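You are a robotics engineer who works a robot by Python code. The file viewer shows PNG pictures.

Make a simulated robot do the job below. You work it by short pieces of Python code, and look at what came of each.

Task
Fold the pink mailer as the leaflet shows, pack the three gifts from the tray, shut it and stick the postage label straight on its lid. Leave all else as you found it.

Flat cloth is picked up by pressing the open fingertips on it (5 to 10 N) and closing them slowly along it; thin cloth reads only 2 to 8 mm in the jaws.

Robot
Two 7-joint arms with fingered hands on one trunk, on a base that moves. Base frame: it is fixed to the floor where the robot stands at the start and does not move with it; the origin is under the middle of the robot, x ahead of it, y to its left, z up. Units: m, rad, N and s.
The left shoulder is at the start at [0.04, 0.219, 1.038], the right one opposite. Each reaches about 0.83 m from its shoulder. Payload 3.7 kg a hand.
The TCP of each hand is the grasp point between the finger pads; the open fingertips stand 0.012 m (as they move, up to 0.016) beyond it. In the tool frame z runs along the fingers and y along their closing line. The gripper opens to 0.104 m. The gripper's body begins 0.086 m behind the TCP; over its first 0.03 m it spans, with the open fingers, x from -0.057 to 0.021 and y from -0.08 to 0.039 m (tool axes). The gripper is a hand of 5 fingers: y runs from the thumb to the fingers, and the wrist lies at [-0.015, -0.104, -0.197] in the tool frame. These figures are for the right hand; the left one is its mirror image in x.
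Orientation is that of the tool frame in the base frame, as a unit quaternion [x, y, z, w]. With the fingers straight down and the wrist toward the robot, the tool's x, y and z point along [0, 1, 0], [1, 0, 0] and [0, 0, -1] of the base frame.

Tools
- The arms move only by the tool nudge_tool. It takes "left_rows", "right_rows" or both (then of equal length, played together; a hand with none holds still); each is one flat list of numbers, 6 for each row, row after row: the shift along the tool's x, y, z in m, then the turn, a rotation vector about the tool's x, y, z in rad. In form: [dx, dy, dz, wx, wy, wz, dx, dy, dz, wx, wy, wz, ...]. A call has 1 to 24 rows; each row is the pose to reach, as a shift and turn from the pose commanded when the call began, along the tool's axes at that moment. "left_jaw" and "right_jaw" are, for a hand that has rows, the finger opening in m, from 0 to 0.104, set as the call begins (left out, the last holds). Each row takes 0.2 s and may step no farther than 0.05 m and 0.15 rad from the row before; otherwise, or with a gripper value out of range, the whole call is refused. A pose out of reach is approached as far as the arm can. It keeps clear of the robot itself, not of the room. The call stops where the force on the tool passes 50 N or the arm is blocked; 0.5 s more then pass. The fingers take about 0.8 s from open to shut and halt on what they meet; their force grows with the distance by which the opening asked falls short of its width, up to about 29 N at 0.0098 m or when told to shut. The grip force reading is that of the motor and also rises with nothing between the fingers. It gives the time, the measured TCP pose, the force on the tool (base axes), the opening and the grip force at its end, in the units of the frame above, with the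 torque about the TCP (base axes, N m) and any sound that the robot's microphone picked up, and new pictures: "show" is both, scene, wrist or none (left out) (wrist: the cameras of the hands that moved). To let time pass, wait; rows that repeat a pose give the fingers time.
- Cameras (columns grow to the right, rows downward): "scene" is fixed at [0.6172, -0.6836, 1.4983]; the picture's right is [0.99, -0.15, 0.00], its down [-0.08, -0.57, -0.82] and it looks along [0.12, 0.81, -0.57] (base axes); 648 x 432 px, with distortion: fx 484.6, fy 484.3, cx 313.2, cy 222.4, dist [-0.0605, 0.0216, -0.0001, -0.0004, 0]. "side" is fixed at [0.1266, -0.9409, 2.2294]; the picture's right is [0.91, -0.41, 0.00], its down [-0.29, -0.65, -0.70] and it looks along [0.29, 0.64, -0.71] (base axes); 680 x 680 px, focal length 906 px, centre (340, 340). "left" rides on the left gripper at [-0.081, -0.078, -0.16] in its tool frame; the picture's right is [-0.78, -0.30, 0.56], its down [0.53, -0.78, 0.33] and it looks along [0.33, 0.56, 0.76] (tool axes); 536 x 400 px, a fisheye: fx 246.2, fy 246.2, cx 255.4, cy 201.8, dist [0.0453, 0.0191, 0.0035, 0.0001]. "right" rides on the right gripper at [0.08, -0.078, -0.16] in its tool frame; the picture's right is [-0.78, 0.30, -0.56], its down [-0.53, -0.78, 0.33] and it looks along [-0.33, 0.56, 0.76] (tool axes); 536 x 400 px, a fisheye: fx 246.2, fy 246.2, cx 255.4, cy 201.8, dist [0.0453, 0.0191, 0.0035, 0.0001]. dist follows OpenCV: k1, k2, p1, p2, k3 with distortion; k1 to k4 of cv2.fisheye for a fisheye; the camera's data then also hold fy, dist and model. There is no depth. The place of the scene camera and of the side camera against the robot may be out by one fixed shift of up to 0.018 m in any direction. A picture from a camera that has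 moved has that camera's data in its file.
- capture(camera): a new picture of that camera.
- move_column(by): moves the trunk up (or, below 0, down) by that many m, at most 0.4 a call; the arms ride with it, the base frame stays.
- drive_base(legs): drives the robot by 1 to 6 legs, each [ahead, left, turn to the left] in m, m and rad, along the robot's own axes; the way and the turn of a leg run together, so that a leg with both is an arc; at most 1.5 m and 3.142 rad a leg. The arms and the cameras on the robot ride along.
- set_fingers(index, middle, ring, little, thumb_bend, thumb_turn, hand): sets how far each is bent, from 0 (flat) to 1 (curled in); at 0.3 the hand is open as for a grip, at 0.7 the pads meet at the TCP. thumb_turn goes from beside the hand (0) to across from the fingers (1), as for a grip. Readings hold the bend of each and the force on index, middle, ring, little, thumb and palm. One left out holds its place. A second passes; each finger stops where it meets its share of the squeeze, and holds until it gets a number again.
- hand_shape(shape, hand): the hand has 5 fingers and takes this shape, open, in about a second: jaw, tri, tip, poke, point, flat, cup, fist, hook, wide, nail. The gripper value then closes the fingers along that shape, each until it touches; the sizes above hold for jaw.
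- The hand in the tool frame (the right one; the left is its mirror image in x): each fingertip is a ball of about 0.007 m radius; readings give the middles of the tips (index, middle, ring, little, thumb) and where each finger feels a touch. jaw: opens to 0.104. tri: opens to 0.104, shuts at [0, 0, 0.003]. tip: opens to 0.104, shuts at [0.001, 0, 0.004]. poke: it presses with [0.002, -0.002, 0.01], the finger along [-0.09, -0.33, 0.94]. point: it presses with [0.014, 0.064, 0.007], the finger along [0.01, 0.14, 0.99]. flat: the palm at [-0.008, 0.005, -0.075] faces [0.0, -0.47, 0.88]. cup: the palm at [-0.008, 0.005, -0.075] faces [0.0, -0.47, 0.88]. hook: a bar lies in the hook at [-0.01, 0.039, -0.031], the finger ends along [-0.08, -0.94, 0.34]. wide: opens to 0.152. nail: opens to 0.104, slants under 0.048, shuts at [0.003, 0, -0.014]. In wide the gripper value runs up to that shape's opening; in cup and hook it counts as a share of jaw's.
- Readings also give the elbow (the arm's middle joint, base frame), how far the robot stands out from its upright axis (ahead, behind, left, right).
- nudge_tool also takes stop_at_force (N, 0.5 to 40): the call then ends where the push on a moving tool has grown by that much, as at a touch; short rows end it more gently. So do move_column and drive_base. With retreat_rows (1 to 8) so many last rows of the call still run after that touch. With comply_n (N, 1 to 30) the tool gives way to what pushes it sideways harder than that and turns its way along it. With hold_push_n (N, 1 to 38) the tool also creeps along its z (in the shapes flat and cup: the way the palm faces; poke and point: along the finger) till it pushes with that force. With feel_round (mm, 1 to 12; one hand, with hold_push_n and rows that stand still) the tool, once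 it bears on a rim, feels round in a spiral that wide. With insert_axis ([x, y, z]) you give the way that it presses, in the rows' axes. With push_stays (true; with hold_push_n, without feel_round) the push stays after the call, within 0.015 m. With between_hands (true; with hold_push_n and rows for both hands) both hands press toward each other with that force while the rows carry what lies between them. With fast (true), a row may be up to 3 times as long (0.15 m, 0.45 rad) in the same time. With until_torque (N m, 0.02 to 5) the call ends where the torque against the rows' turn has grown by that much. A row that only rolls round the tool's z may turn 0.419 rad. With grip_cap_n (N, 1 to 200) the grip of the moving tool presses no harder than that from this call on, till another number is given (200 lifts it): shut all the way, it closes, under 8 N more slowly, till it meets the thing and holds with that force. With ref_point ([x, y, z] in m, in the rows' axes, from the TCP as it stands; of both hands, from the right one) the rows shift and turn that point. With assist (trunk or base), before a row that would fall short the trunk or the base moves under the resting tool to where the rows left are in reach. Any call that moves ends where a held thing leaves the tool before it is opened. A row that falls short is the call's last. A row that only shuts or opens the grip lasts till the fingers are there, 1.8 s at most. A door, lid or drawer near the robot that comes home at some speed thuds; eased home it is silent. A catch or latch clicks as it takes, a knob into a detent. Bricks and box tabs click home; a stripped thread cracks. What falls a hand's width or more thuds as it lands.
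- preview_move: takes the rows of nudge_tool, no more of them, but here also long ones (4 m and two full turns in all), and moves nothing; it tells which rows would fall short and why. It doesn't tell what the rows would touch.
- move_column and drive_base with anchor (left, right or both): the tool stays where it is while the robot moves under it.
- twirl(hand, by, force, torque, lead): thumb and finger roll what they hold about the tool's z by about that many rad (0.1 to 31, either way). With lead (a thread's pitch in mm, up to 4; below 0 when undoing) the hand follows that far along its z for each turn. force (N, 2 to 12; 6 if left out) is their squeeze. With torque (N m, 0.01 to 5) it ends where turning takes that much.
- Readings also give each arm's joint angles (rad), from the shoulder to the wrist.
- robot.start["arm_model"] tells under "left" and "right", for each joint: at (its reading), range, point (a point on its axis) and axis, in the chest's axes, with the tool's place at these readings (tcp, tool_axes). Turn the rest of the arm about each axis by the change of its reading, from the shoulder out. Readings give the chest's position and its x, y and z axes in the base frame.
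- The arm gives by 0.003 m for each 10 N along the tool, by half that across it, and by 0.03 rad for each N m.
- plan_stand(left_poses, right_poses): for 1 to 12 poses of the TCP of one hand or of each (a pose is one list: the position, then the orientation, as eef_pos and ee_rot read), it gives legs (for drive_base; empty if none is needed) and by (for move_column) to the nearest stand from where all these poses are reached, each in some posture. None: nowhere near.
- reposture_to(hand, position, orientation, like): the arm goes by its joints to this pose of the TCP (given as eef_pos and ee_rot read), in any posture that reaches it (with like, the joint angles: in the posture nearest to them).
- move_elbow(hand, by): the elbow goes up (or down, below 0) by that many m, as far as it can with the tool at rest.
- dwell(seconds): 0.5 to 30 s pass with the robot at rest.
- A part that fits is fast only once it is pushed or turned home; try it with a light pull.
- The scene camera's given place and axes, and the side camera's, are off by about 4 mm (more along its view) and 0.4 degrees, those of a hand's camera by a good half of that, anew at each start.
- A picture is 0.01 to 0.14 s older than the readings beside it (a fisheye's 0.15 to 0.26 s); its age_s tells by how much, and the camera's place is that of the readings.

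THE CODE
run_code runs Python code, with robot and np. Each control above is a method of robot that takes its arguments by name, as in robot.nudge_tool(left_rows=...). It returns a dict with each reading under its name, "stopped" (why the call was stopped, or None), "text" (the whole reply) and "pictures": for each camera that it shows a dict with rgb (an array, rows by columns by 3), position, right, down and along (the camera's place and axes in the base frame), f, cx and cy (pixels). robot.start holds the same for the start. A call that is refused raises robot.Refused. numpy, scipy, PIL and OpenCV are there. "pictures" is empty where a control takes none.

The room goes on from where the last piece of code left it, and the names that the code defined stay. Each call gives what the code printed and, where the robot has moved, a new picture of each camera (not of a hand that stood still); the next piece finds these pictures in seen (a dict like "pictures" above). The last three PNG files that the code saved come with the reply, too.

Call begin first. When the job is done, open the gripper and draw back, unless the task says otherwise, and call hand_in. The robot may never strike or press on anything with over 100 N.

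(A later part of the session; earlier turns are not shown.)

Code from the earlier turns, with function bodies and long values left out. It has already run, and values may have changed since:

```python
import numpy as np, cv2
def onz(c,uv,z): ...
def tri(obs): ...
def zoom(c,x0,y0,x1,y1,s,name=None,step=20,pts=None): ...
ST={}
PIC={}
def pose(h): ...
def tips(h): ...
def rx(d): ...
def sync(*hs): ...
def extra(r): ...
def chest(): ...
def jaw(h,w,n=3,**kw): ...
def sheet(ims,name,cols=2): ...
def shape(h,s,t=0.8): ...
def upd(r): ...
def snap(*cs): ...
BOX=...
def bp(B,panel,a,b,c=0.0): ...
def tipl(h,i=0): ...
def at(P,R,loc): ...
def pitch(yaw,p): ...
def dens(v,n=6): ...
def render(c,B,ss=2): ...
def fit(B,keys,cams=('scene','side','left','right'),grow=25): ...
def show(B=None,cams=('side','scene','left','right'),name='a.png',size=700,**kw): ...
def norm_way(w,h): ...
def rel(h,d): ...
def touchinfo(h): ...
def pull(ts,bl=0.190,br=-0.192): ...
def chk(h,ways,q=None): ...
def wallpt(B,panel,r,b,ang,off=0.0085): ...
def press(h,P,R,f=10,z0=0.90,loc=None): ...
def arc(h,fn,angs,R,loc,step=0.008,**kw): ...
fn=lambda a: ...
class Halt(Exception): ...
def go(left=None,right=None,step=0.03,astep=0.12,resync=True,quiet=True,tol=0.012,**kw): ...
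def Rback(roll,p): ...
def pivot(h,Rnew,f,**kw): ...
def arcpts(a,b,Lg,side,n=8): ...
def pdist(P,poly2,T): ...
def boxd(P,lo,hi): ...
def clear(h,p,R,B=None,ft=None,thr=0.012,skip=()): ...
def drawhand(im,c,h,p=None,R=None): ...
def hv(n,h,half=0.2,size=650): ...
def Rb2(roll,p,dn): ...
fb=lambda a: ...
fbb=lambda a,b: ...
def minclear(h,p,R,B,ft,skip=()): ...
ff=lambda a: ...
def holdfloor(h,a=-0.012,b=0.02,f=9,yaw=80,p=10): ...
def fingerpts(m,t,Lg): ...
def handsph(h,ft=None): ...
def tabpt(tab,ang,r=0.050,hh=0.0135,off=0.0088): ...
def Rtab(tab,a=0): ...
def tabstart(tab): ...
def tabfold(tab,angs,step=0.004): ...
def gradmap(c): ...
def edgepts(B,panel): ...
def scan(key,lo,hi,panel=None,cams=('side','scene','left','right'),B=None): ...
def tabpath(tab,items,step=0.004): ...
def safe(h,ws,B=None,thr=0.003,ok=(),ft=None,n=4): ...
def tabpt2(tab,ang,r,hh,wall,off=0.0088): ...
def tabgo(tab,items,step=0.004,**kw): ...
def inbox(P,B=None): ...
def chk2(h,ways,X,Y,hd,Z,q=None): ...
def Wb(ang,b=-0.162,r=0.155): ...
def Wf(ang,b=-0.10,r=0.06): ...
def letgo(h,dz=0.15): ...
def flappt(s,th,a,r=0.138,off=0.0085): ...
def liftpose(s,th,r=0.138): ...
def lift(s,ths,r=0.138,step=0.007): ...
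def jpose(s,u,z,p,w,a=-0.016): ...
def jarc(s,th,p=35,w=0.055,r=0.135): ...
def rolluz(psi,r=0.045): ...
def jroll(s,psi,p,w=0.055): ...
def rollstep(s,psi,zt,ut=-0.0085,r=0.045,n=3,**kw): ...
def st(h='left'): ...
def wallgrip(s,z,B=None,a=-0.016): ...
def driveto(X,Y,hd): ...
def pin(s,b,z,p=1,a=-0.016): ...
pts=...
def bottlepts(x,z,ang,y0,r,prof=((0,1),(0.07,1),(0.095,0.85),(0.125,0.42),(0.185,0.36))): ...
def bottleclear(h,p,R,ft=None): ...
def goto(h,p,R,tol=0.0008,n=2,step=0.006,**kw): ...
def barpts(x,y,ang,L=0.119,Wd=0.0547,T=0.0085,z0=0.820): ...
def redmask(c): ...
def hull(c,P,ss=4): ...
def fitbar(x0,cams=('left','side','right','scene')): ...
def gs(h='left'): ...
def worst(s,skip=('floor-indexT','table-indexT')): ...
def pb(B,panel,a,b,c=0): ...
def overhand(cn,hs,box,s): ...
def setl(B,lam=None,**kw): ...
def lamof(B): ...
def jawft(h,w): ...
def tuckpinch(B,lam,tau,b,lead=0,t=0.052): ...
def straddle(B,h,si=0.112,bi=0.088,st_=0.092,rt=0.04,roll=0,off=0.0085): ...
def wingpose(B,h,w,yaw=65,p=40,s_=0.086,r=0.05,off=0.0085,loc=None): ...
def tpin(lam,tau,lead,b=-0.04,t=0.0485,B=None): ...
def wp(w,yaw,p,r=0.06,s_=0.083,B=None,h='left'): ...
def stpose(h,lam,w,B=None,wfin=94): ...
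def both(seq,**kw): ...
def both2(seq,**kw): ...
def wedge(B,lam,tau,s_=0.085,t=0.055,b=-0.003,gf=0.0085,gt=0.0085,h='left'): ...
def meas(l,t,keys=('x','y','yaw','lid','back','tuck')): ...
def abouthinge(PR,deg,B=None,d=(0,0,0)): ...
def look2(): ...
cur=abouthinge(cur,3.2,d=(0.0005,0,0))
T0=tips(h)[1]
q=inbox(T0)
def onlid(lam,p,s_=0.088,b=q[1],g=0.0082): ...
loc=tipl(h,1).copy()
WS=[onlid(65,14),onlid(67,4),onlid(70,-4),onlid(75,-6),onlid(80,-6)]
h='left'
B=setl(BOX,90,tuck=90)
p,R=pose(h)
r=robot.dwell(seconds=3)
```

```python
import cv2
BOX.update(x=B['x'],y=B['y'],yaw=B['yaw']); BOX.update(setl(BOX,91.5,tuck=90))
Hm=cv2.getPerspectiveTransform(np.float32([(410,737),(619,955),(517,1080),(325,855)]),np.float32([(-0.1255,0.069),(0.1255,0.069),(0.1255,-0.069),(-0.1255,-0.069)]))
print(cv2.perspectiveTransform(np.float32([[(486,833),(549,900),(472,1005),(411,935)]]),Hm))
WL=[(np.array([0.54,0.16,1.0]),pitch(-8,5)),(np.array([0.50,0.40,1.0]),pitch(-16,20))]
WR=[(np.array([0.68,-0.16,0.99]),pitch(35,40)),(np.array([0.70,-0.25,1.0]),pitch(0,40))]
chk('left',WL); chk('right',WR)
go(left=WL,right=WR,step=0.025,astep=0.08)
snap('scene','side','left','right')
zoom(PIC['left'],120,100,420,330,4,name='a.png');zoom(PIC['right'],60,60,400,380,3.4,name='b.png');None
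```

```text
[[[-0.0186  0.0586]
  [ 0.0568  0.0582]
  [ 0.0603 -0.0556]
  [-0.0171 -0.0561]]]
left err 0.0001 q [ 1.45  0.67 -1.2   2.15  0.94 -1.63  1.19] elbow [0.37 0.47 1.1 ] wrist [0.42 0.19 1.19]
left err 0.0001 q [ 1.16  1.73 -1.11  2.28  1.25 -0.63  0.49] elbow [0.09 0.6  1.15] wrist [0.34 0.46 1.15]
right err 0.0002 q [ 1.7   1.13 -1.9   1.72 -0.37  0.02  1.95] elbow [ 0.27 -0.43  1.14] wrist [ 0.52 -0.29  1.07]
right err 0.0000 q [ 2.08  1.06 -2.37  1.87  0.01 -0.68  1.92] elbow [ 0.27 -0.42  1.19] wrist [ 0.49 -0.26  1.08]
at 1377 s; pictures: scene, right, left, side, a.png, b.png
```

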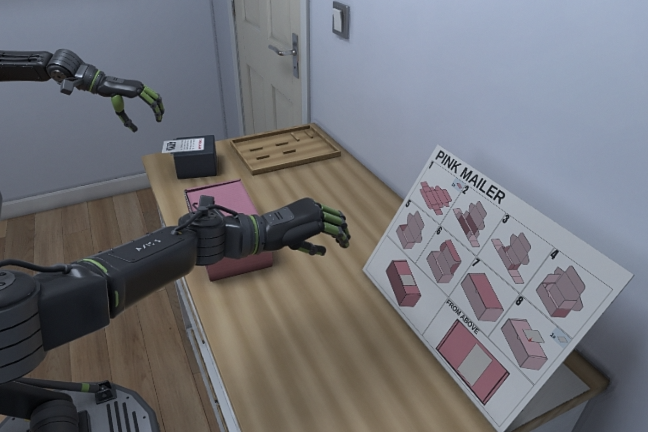

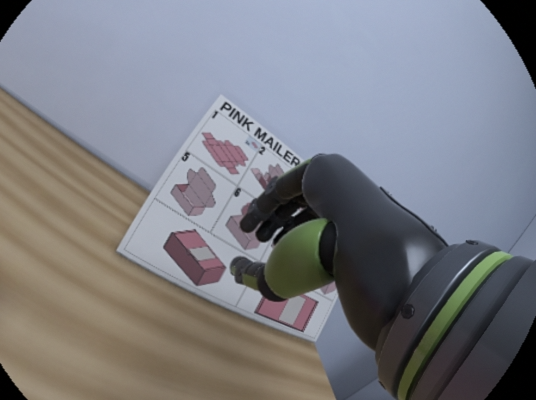

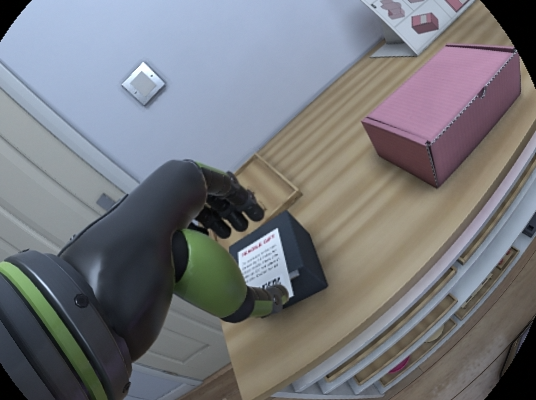

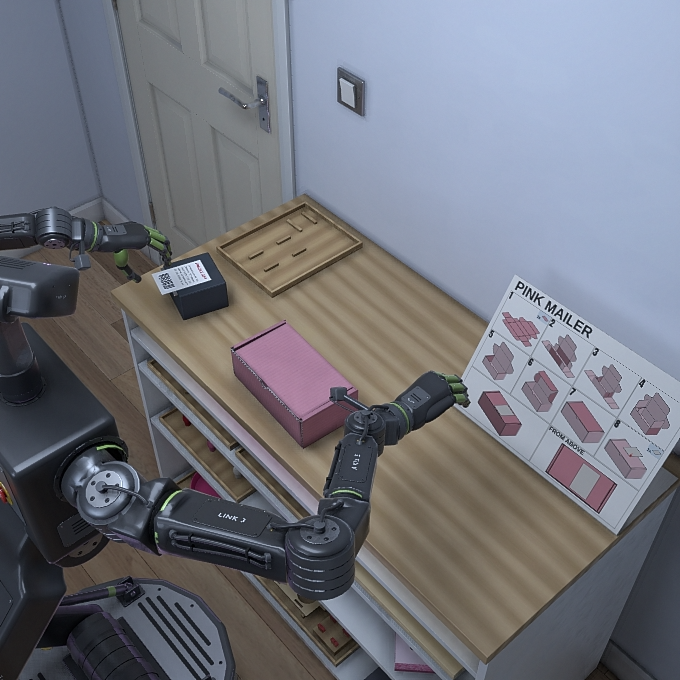

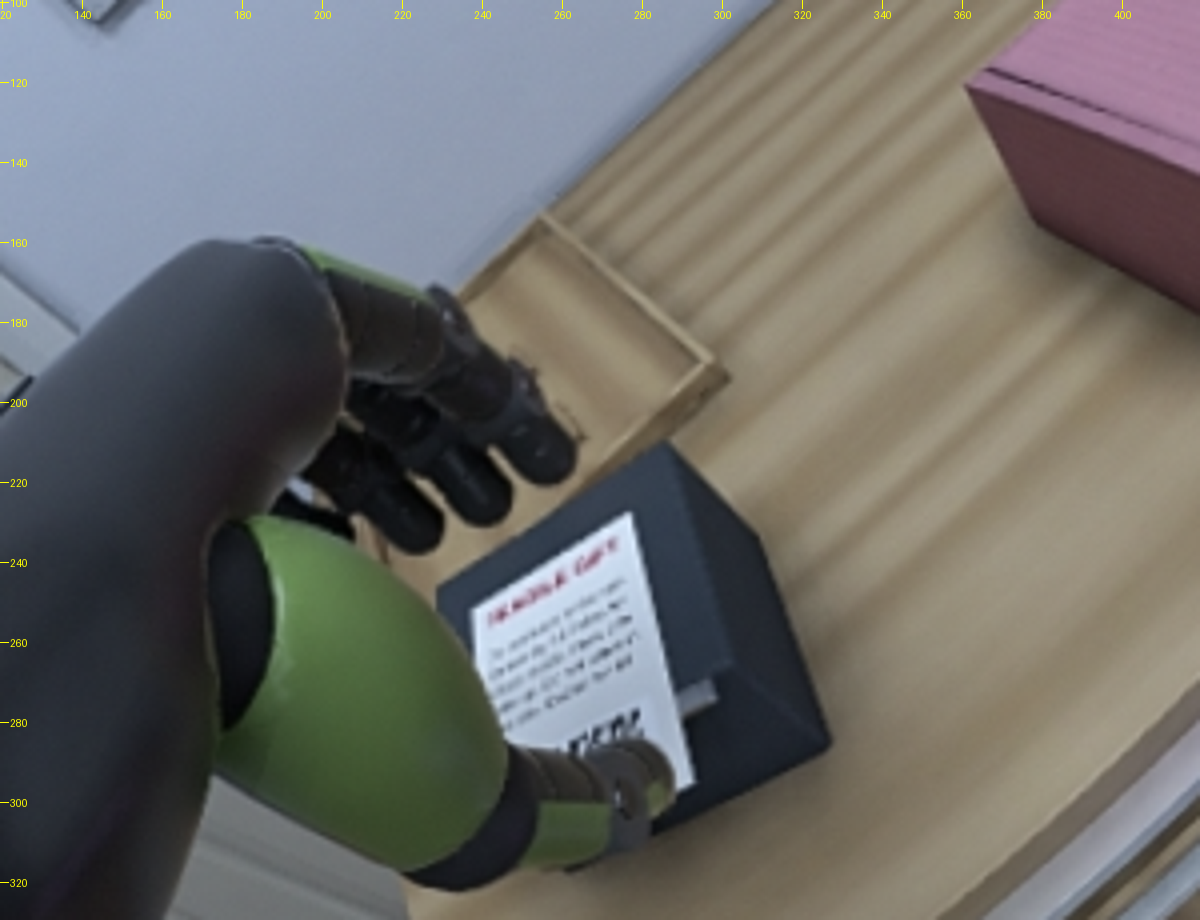

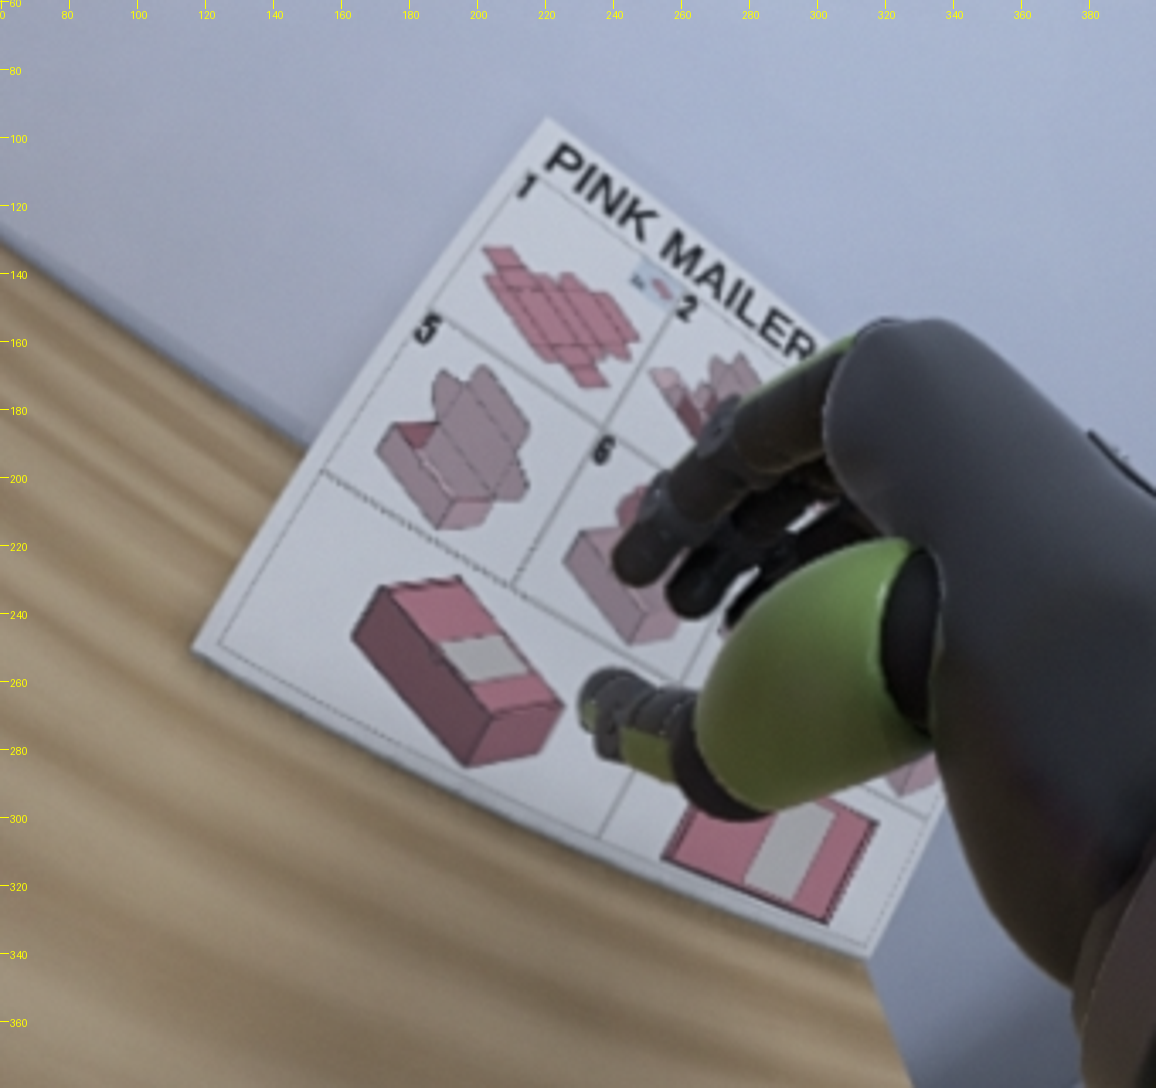

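```python
WL=[(np.array([0.62,0.50,0.99]),pitch(-5,20))]
WR=[(np.array([0.62,-0.22,1.04]),pitch(20,35)),(np.array([0.52,-0.15,1.05]),pitch(40,35))]
chk('left',WL); chk('right',WR)
go(left=WL,right=WR,step=0.025,astep=0.08)
snap('scene','side','left','right')
zoom(PIC['left'],200,180,460,400,4.5,name='a.png')
sheet([zoom(PIC['scene'],145,120,235,190,9),zoom(PIC['side'],140,240,240,330,8)],'b.png')
```

```text
left err 0.0001 q [ 1.22  1.44 -1.15  1.76  1.25 -0.68  0.34] elbow [0.17 0.6  1.12] wrist [0.46 0.53 1.14]
right err 0.0002 q [ 2.41  1.31 -2.48  2.04  0.66 -0.31  1.1 ] elbow [ 0.19 -0.46  1.19] wrist [ 0.44 -0.3   1.14]
right err 0.0002 q [ 2.58  1.53 -2.51  2.27  1.55 -0.35  0.1 ] elbow [ 0.15 -0.47  1.14] wrist [ 0.38 -0.29  1.15]
at 1380 s; pictures: scene, right, left, side, a.png, b.png
```

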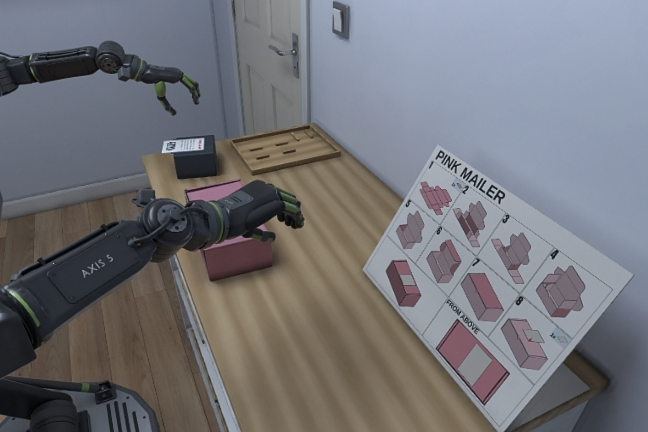

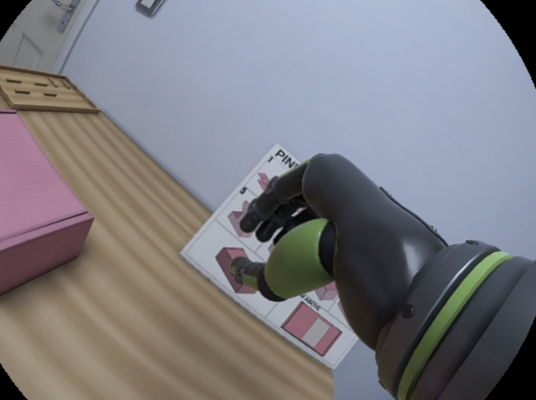

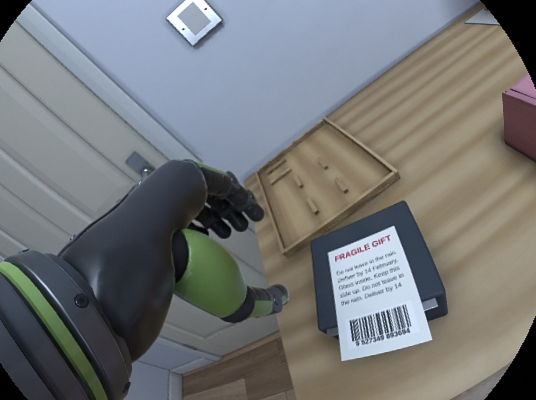

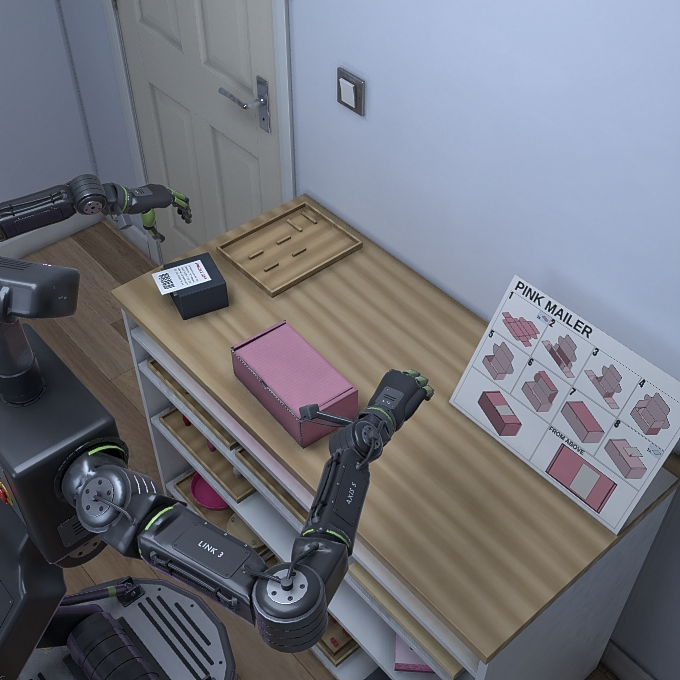

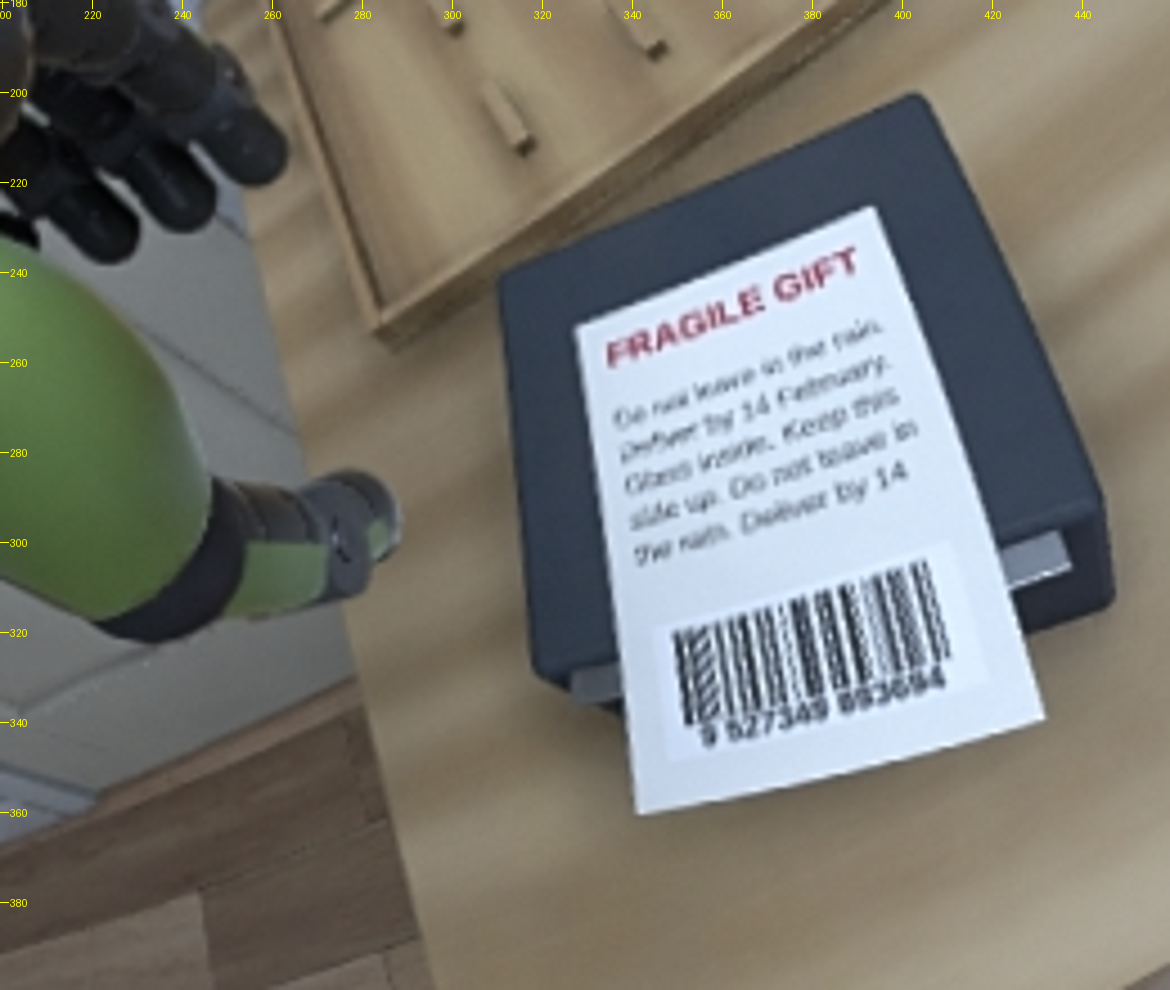

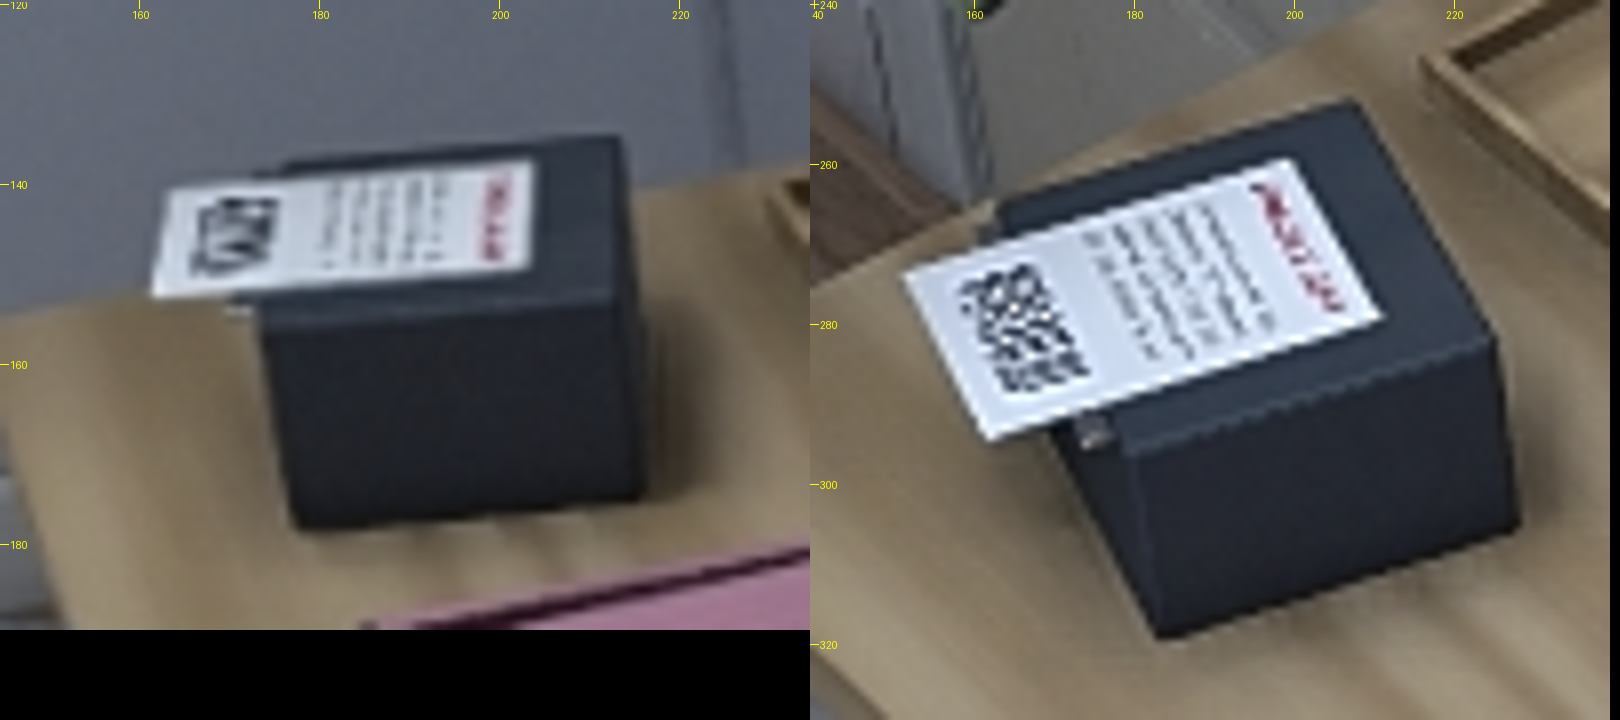

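```python
zl=lambda u,v:(200+u/4.5-0.5,180+v/4.5-0.5)
zs=lambda u,v:(145+u/9-0.5,120+v/9-0.5)
zd=lambda u,v:(140+(u-810)/8-0.5,240+v/8-0.5)
LB={}
obs={'FL':((573,327),(533,160),(1288,157)),'FR':((875,205),(531,268),(1386,318)),'NR':((1047,718),(150,297),(988,442)),'NL':((637,815),(168,190),(900,275)),'barR':((1072,568),(226,312),(1085,448)),'topFR':((1100,500),(258,322),(1128,455))}
for k,(a,b,c_) in obs.items():
    o=tri([(PIC['left'],zl(*a)),(PIC['scene'],zs(*b)),(PIC['side'],zd(*c_))]); print(k,o)
    LB[k]=o[0] if isinstance(o,tuple) else o
for k,(a,b,c_) in obs.items(): print(k,onz(PIC['left'],zl(*a),0.90))
```

```text
FL (array([0.6557, 0.4729, 0.8956]), [0.3, 0.1, 0.1])
FR (array([0.6364, 0.3984, 0.8947]), [1.0, 0.0, 0.4])
NR (array([0.5253, 0.4281, 0.8951]), [0.5, 0.2, 0.2])
NL (array([0.5444, 0.5016, 0.8958]), [0.2, 0.0, 0.0])
barR (array([0.5452, 0.4106, 0.8936]), [0.3, 0.2, 0.3])
topFR (array([0.5525, 0.3997, 0.8939]), [0.3, 0.1, 0.2])
FL [0.6518 0.472  0.9   ]
FR [0.6316 0.3992 0.9   ]
NR [0.5241 0.4284 0.9   ]
NL [0.5434 0.5002 0.9   ]
barR [0.5436 0.4114 0.9   ]
topFR [0.5508 0.4006 0.9   ]
at 1380 s; pictures: none, as the robot has not moved
```

```python
LN=(LB['NL']+LB['NR'])/2; LF=(LB['FL']+LB['FR'])/2; LU=LF-LN; LU[2]=0; LL=np.linalg.norm(LU); LU/=LL; LY=np.degrees(np.arctan2(LU[1],LU[0])); print(LN,LL,LY)
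Rk=pitch(LY,88)
PK=at(LN+LU*0.011,Rk,np.array([0,0,0.0035]))
pick=[(PK[0]+[-0.05,0.01,0.10],pitch(LY,55)),(PK[0]-LU*0.05,Rk),PK,(PK[0]+[-0.03,0,0.05],pitch(LY,80))]
PLc=(bp(BOX,'floor',-0.046,-0.02,0.115),pitch(BOX['yaw'],73))
for X,Y,hd,Z in ((0.0,0.30,-5,1.05),(0.0,0.25,0,1.0),(0.03,0.22,0,1.12),(-0.03,0.15,0,1.05)):
    print(X,Y,hd,Z); chk2('left',pick+[PLc],X,Y,hd,Z)
print(ST['stands out'])
```

```text
[0.5349 0.4648 0.8954] 0.11496349254920327 -14.710770680248542
0.0 0.3 -5 1.05
left err 0.0136 q [ 1.05  1.36 -1.14  2.46 -0.16 -0.9   1.57] elbow [0.16 0.81 1.02] wrist [0.3  0.55 1.02]
left err 0.0000 q [ 0.54  1.09 -1.31  2.04 -1.59 -1.27  2.31] elbow [0.17 0.78 0.91] wrist [0.3  0.54 0.8 ]
left err 0.0002 q [ 0.63  0.99 -1.28  1.9  -1.56 -1.18  2.34] elbow [0.2  0.76 0.9 ] wrist [0.35 0.53 0.8 ]
left err 0.0001 q [ 0.65  1.15 -1.22  2.22 -1.25 -1.08  2.09] elbow [0.18 0.79 0.94] wrist [0.31 0.53 0.88]
left err 0.0002 q [ 0.96 -0.35 -1.38  1.1  -1.03 -1.38  1.57] elbow [0.29 0.36 0.89] wrist [0.34 0.08 0.89]
0.0 0.25 0 1.0
left err 0.0000 q [ 1.18  1.41 -1.06  2.42  0.14 -0.74  1.42] elbow [0.11 0.78 0.98] wrist [0.28 0.54 1.02]
left err 0.0002 q [ 0.58  1.18 -1.18  2.09 -1.54 -1.1   2.41] elbow [0.12 0.75 0.89] wrist [0.3  0.54 0.8 ]
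left err 0.0000 q [ 0.67  1.05 -1.16  1.94 -1.52 -1.    2.42] elbow [0.15 0.73 0.87] wrist [0.35 0.53 0.8 ]
left err 0.0001 q [ 0.71  1.22 -1.08  2.23 -1.15 -0.88  2.16] elbow [0.13 0.76 0.91] wrist [0.31 0.53 0.88]
left err 0.0000 q [ 0.97 -0.29 -1.3   1.34 -0.99 -1.33  1.4 ] elbow [0.29 0.36 0.84] wrist [0.34 0.08 0.89]
0.03 0.22 0 1.12
left err 0.0000 q [ 1.1   1.54 -1.53  2.41 -0.73 -0.72  2.04] elbow [0.1  0.75 1.11] wrist [0.28 0.54 1.02]
left err 0.0000 q [ 0.75  1.1  -1.73  1.79 -1.69 -1.5   2.61] elbow [0.18 0.71 1.  ] wrist [0.3  0.54 0.8 ]
left err 0.0002 q [ 0.8   1.   -1.69  1.67 -1.64 -1.42  2.64] elbow [0.2  0.69 0.99] wrist [0.35 0.53 0.8 ]
left err 0.0001 q [ 0.87  1.22 -1.68  2.03 -1.5  -1.24  2.48] elbow [0.17 0.73 1.04] wrist [0.31 0.53 0.88]
left err 0.0002 q [ 0.85 -0.16 -1.55  1.34 -1.08 -1.46  1.65] elbow [0.3  0.37 0.92] wrist [0.34 0.08 0.89]
-0.03 0.15 0 1.05
left err 0.0002 q [ 1.19  1.58 -1.29  2.15 -0.43 -0.34  1.96] elbow [0.03 0.68 1.05] wrist [0.28 0.54 1.02]
left err 0.0000 q [ 0.86  1.25 -1.57  1.74 -1.65 -1.27  2.84] elbow [0.1  0.66 0.97] wrist [0.3  0.54 0.8 ]
left err 0.0000 q [ 0.91  1.12 -1.54  1.59 -1.63 -1.2   2.86] elbow [0.13 0.64 0.96] wrist [0.35 0.53 0.8 ]
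left err 0.0001 q [ 0.99  1.35 -1.51  1.91 -1.47 -0.97  2.73] elbow [0.09 0.67 1.  ] wrist [0.31 0.53 0.88]
left err 0.0000 q [ 1.04  0.05 -1.48  1.54 -0.88 -1.39  1.6 ] elbow [0.28 0.36 0.89] wrist [0.34 0.08 0.89]
[0.602, 0.366, 0.593, 0.597]
at 1380 s; pictures: none, as the robot has not moved
```

```python
WL=[(np.array([0.60,0.42,1.09]),pitch(-14,45))]
WR=[(np.array([0.58,-0.26,1.12]),pitch(35,35))]
chk('left',WL); chk('right',WR)
go(left=WL,right=WR,step=0.025,astep=0.08)
driveto(-0.01,0.19,0)
r=robot.move_column(by=float(1.05-chest()[0][2]));upd(r); sync('left','right')
print(chest()[0],pose('left')[0],pose('right')[0])
shape('left','tri'); jaw('left',0.03,grip_cap_n=200)
print(np.round([tipl('left',i) for i in range(5)],4))
chk('left',pick)
```

```text
left err 0.0002 q [ 1.2   1.58 -1.1   2.07  0.8  -0.32  0.83] elbow [0.13 0.6  1.13] wrist [0.4  0.49 1.16]
right err 0.0001 q [ 2.5   1.49 -2.24  1.85  2.14 -0.6  -0.44] elbow [ 0.15 -0.47  1.15] wrist [ 0.43 -0.39  1.22]
drove None [-0.01    0.1916  1.1276] 0.2
[-0.0085  0.1902  1.0501] [0.5138 0.5385 1.0171] [ 0.4935 -0.1361  1.042 ]
[[-0.0095  0.0216  0.0044]
 [ 0.0092  0.0225  0.0037]
 [ 0.0246 -0.0066 -0.0552]
 [ 0.037  -0.0079 -0.0619]
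 [-0.0003 -0.0231  0.0029]]
left err 0.0001 q [ 1.09  1.56 -1.2   2.3  -0.3  -0.49  1.81] elbow [0.05 0.72 1.05] wrist [0.28 0.54 1.02]
left err 0.0000 q [ 0.72  1.22 -1.45  1.87 -1.65 -1.25  2.69] elbow [0.11 0.7  0.96] wrist [0.3  0.54 0.8 ]
left err 0.0000 q [ 0.79  1.1  -1.42  1.73 -1.63 -1.17  2.71] elbow [0.15 0.68 0.94] wrist [0.35 0.53 0.8 ]
left err 0.0001 q [ 0.84  1.31 -1.37  2.04 -1.41 -0.98  2.54] elbow [0.11 0.71 0.99] wrist [0.31 0.53 0.88]
at 1389 s; pictures: scene, right, left, side
```

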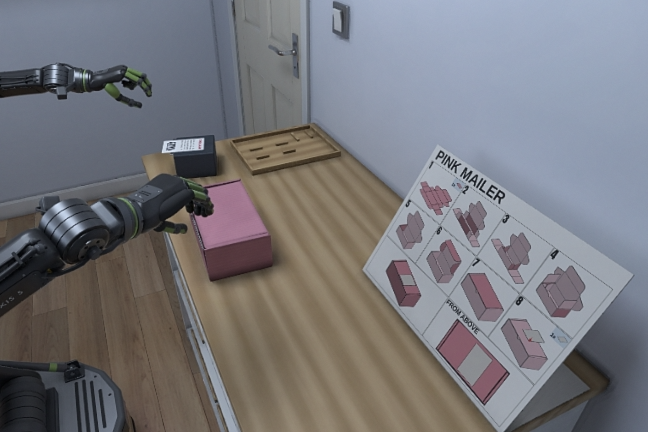

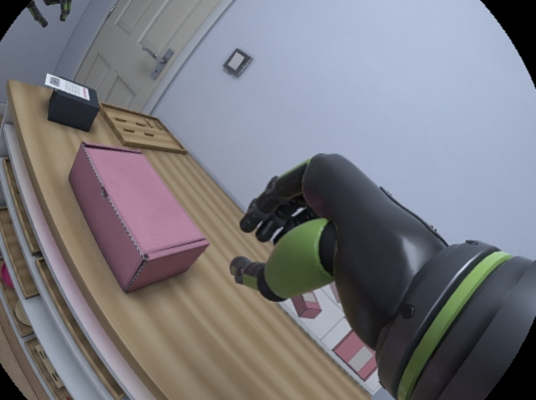

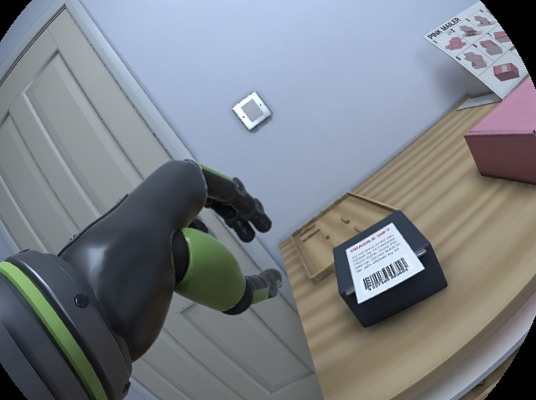

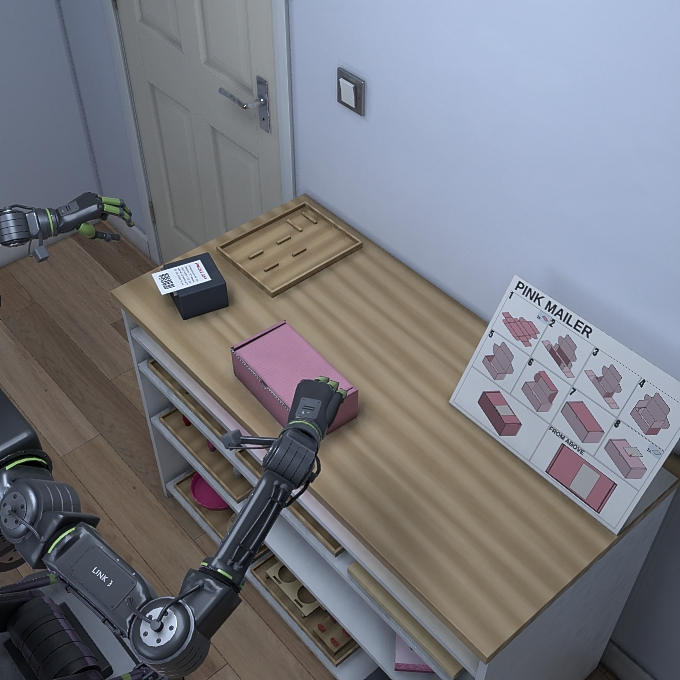

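```python
h='left'
WL=[(np.array([0.485,0.49,0.97]),pitch(LY,62)),(PK[0]-LU*0.065+[0,0,0.02],pitch(LY,80)),(PK[0]-LU*0.035,Rk)]
for w in WL+[PK]: print(clear(h,w[0],w[1],BOX,thr=0.03))
chk(h,WL); safe(h,WL,BOX)
go(left=WL,step=0.015,astep=0.06); goto(h,*WL[-1])
snap('scene','side','left')
pts=[LB[k] for k in ('FL','FR','NR','NL')]+list(tips(h)[[0,1,4]])
zoom(PIC['left'],180,140,420,340,5,name='a.png',pts=pts)
sheet([zoom(PIC['scene'],125,110,225,190,8,pts=pts),zoom(PIC['side'],120,240,230,330,7,pts=pts)],'b.png')
```

```text
table-thumb 30, disp-thumbT 3, disp-middleT 7, disp-indexT 8, disp-ring 29
table-thumb 23, disp-thumb -10, disp-ring -5, disp-little 3, disp-indexT 5, disp-middleT 6
left err 0.0002 q [ 1.17  1.59 -1.49  2.25 -0.94 -0.59  2.34] elbow [0.04 0.72 1.05] wrist [0.27 0.56 0.97]
left err 0.0000 q [ 0.98  1.38 -1.68  2.05 -1.5  -1.14  2.62] elbow [0.09 0.71 1.  ] wrist [0.28 0.55 0.85]
left err 0.0000 q [ 0.94  1.19 -1.68  1.83 -1.59 -1.3   2.69] elbow [0.14 0.69 0.97] wrist [0.32 0.54 0.8 ]
Traceback (most recent call last):
  File "code248", line 4, in <module>
    chk(h,WL); safe(h,WL,BOX)
               ~~~~^^^^^^^^^^
  File "code77", line 11, in safe
    if bad: raise Halt(str(bad))
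            ^^^^^^^^^^^^^^^^^^^^
Halt: [(2, 1.0, ['disp-thumbT 3'])]
at 1389 s; pictures: scene, side
```

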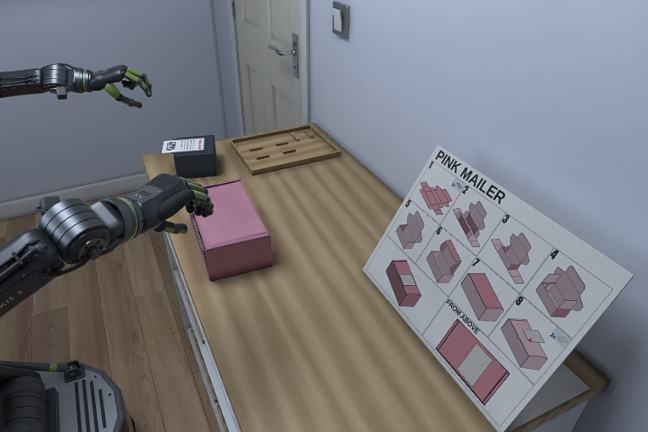

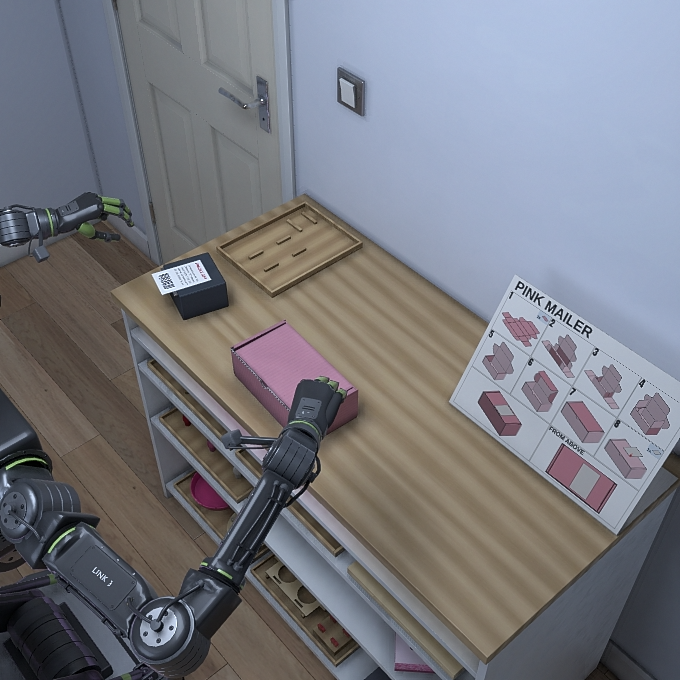

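```python
h='left'
safe(h,WL,BOX,ok=('disp',)) if False else None
go(left=WL,step=0.015,astep=0.06); goto(h,*WL[-1])
snap('scene','side','left')
pts=[LB[k] for k in ('FL','FR','NR','NL')]+list(np.array(tips(h))[[0,1,4]])
zoom(PIC['left'],180,140,420,340,5,name='a.png',pts=pts)
sheet([zoom(PIC['scene'],125,110,225,190,8,pts=pts),zoom(PIC['side'],120,240,230,330,7,pts=pts)],'b.png')
print(np.round(tips(h),4))
```

```text
at [0.5098 0.4722 0.8986] F [ 0.4 -0.3 -0.1] [0.0, 0.1, 0.0, 0.0, 0.0, 0.0]
[[0.5122 0.4618 0.9201]
 [0.5164 0.48   0.9209]
 [0.4626 0.5102 0.8935]
 [0.4593 0.5239 0.8923]
 [0.5118 0.4712 0.8754]]
at 1394 s; pictures: scene, left, side, a.png, b.png
```

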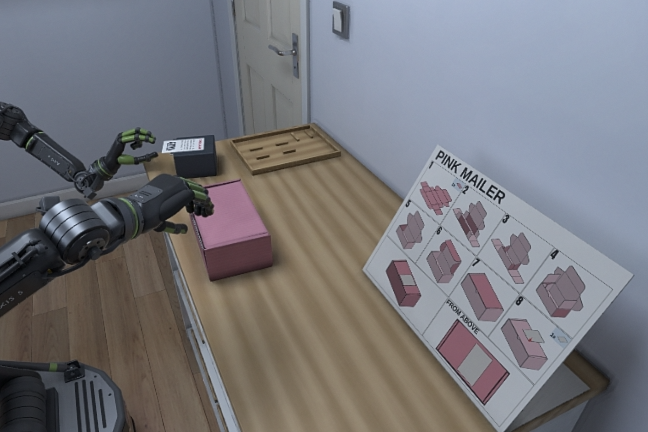

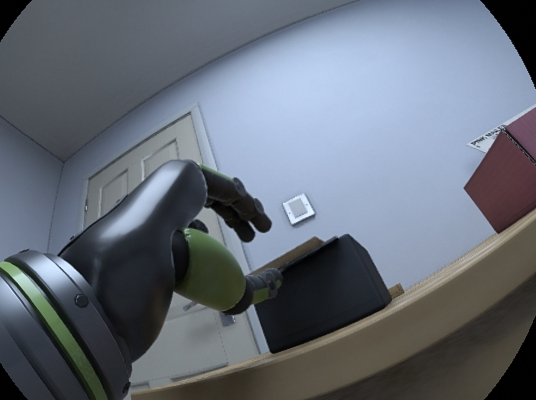

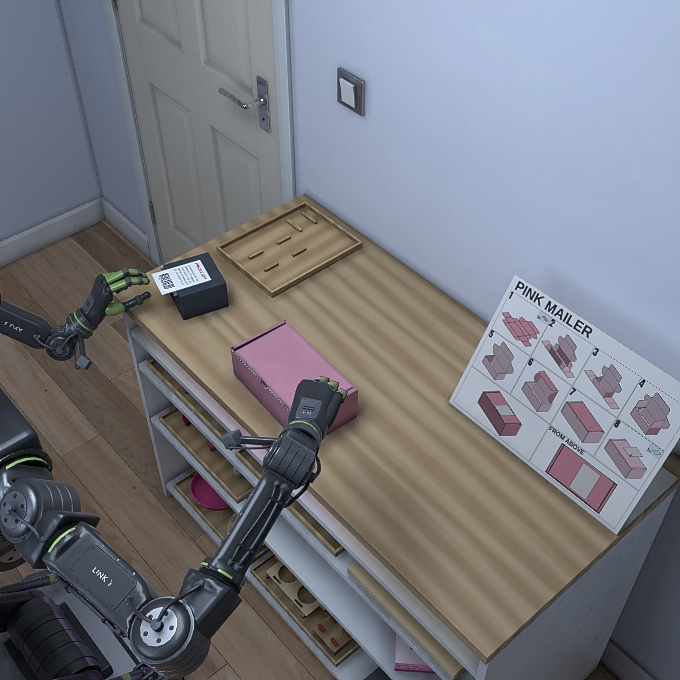

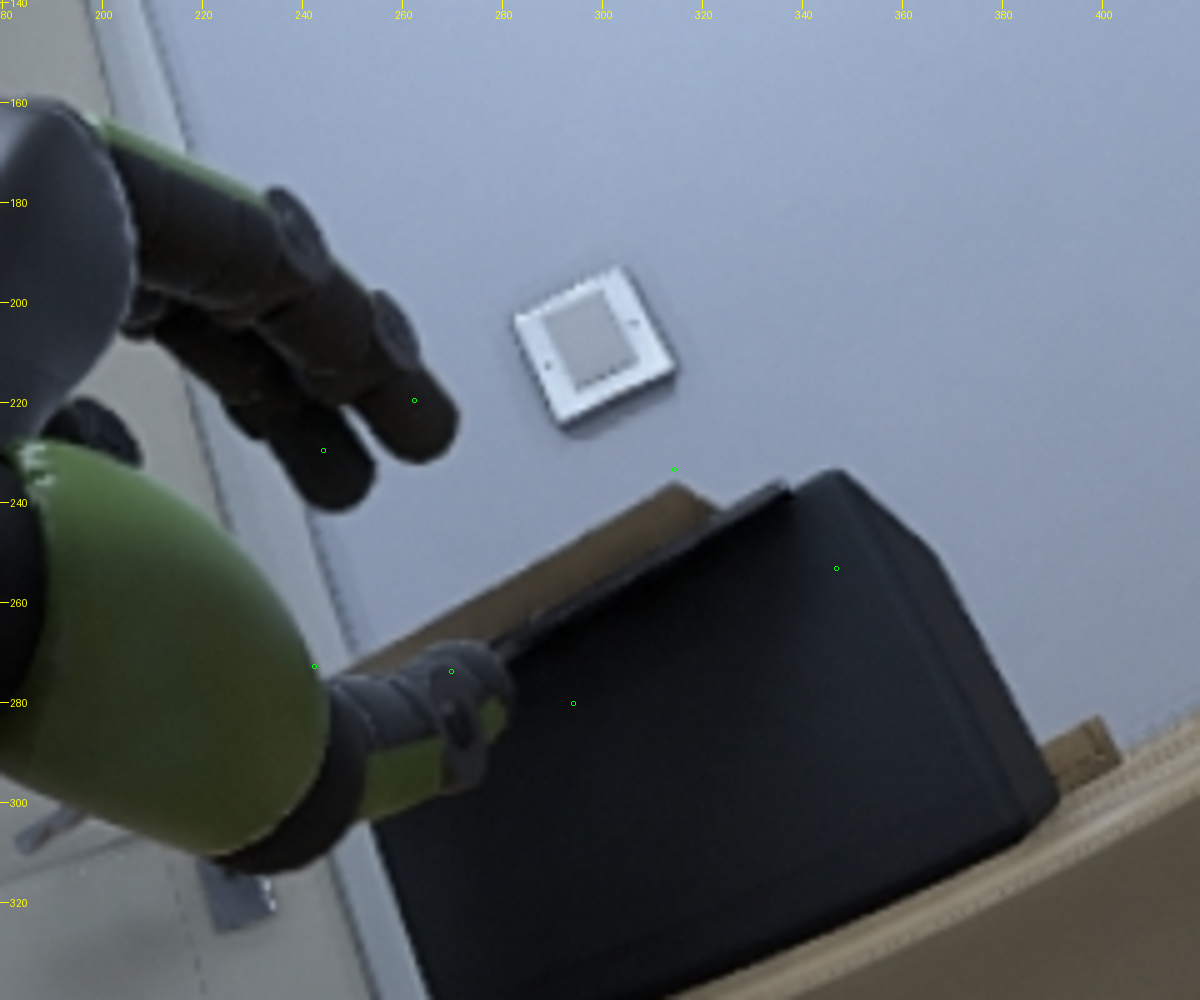

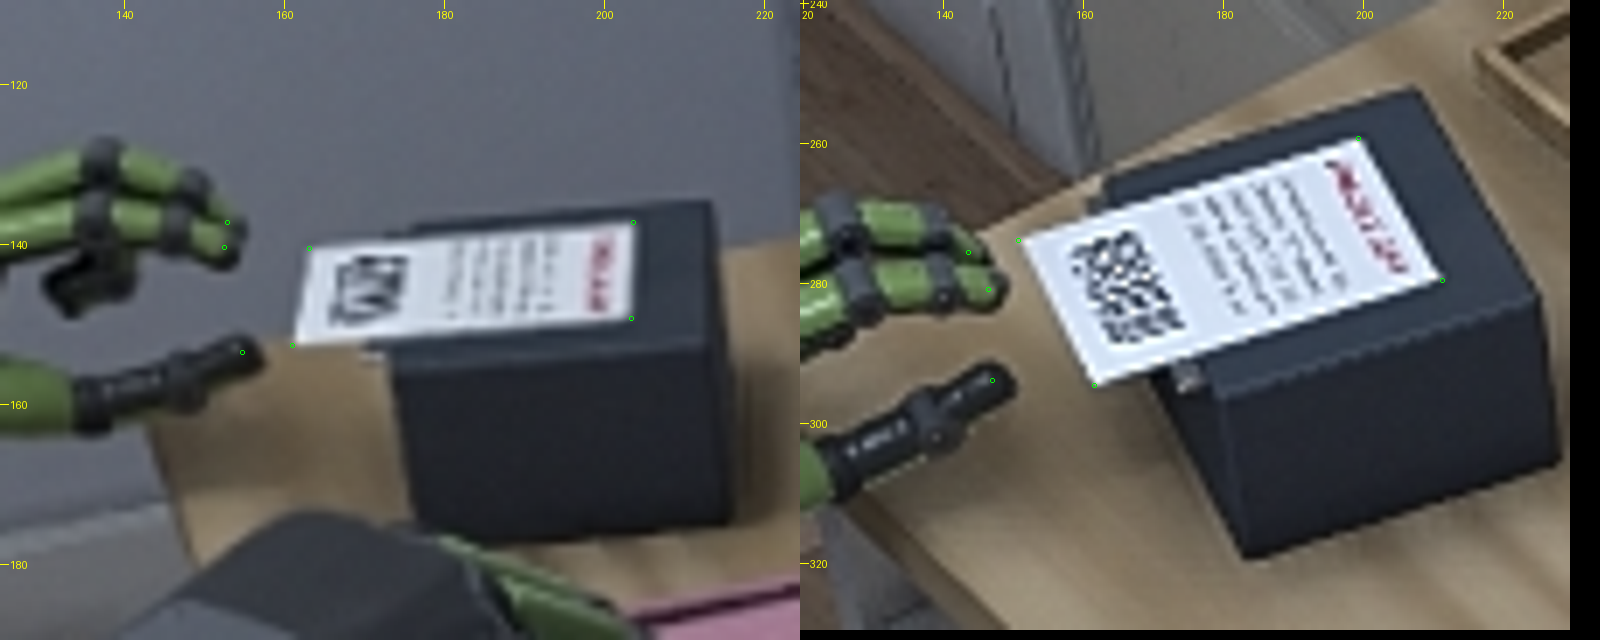

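```python
h='left'
PK=at(LN+LU*0.012,Rk,np.array([0,0,0.0035]))
go(left=[PK],step=0.004,stop_at_force=2.5)
goto(h,*PK,n=4); print(PK[0])
jaw(h,0.012,n=3); goto(h,*PK,n=3); T=np.array(tips(h)); print(np.round(T[[0,1,4]],4),(T[0,2]+T[1,2])/4+T[4,2]/2)
snap('scene','side','left')
zoom(PIC['left'],180,140,420,340,5,name='a.png')
sheet([zoom(PIC['scene'],125,110,225,190,8),zoom(PIC['side'],120,240,230,330,7)],'b.png')
```

```text
at [0.5417 0.4619 0.8967] F [-0.8  0.2 -0.1] [0.0, 0.1, 0.0, 0.0, 0.0, 0.0]
[0.5431 0.4627 0.8955]
at [0.5437 0.4626 0.895 ] F [-0.7  0.1 -0.6] [0.0, 0.0, 0.1, 0.0, 0.0, 0.1]
[[0.546  0.453  0.9079]
 [0.5497 0.4698 0.9079]
 [0.5462 0.4615 0.8808]] 0.8943553862657725
at 1401 s; pictures: scene, left, side, a.png, b.png
```

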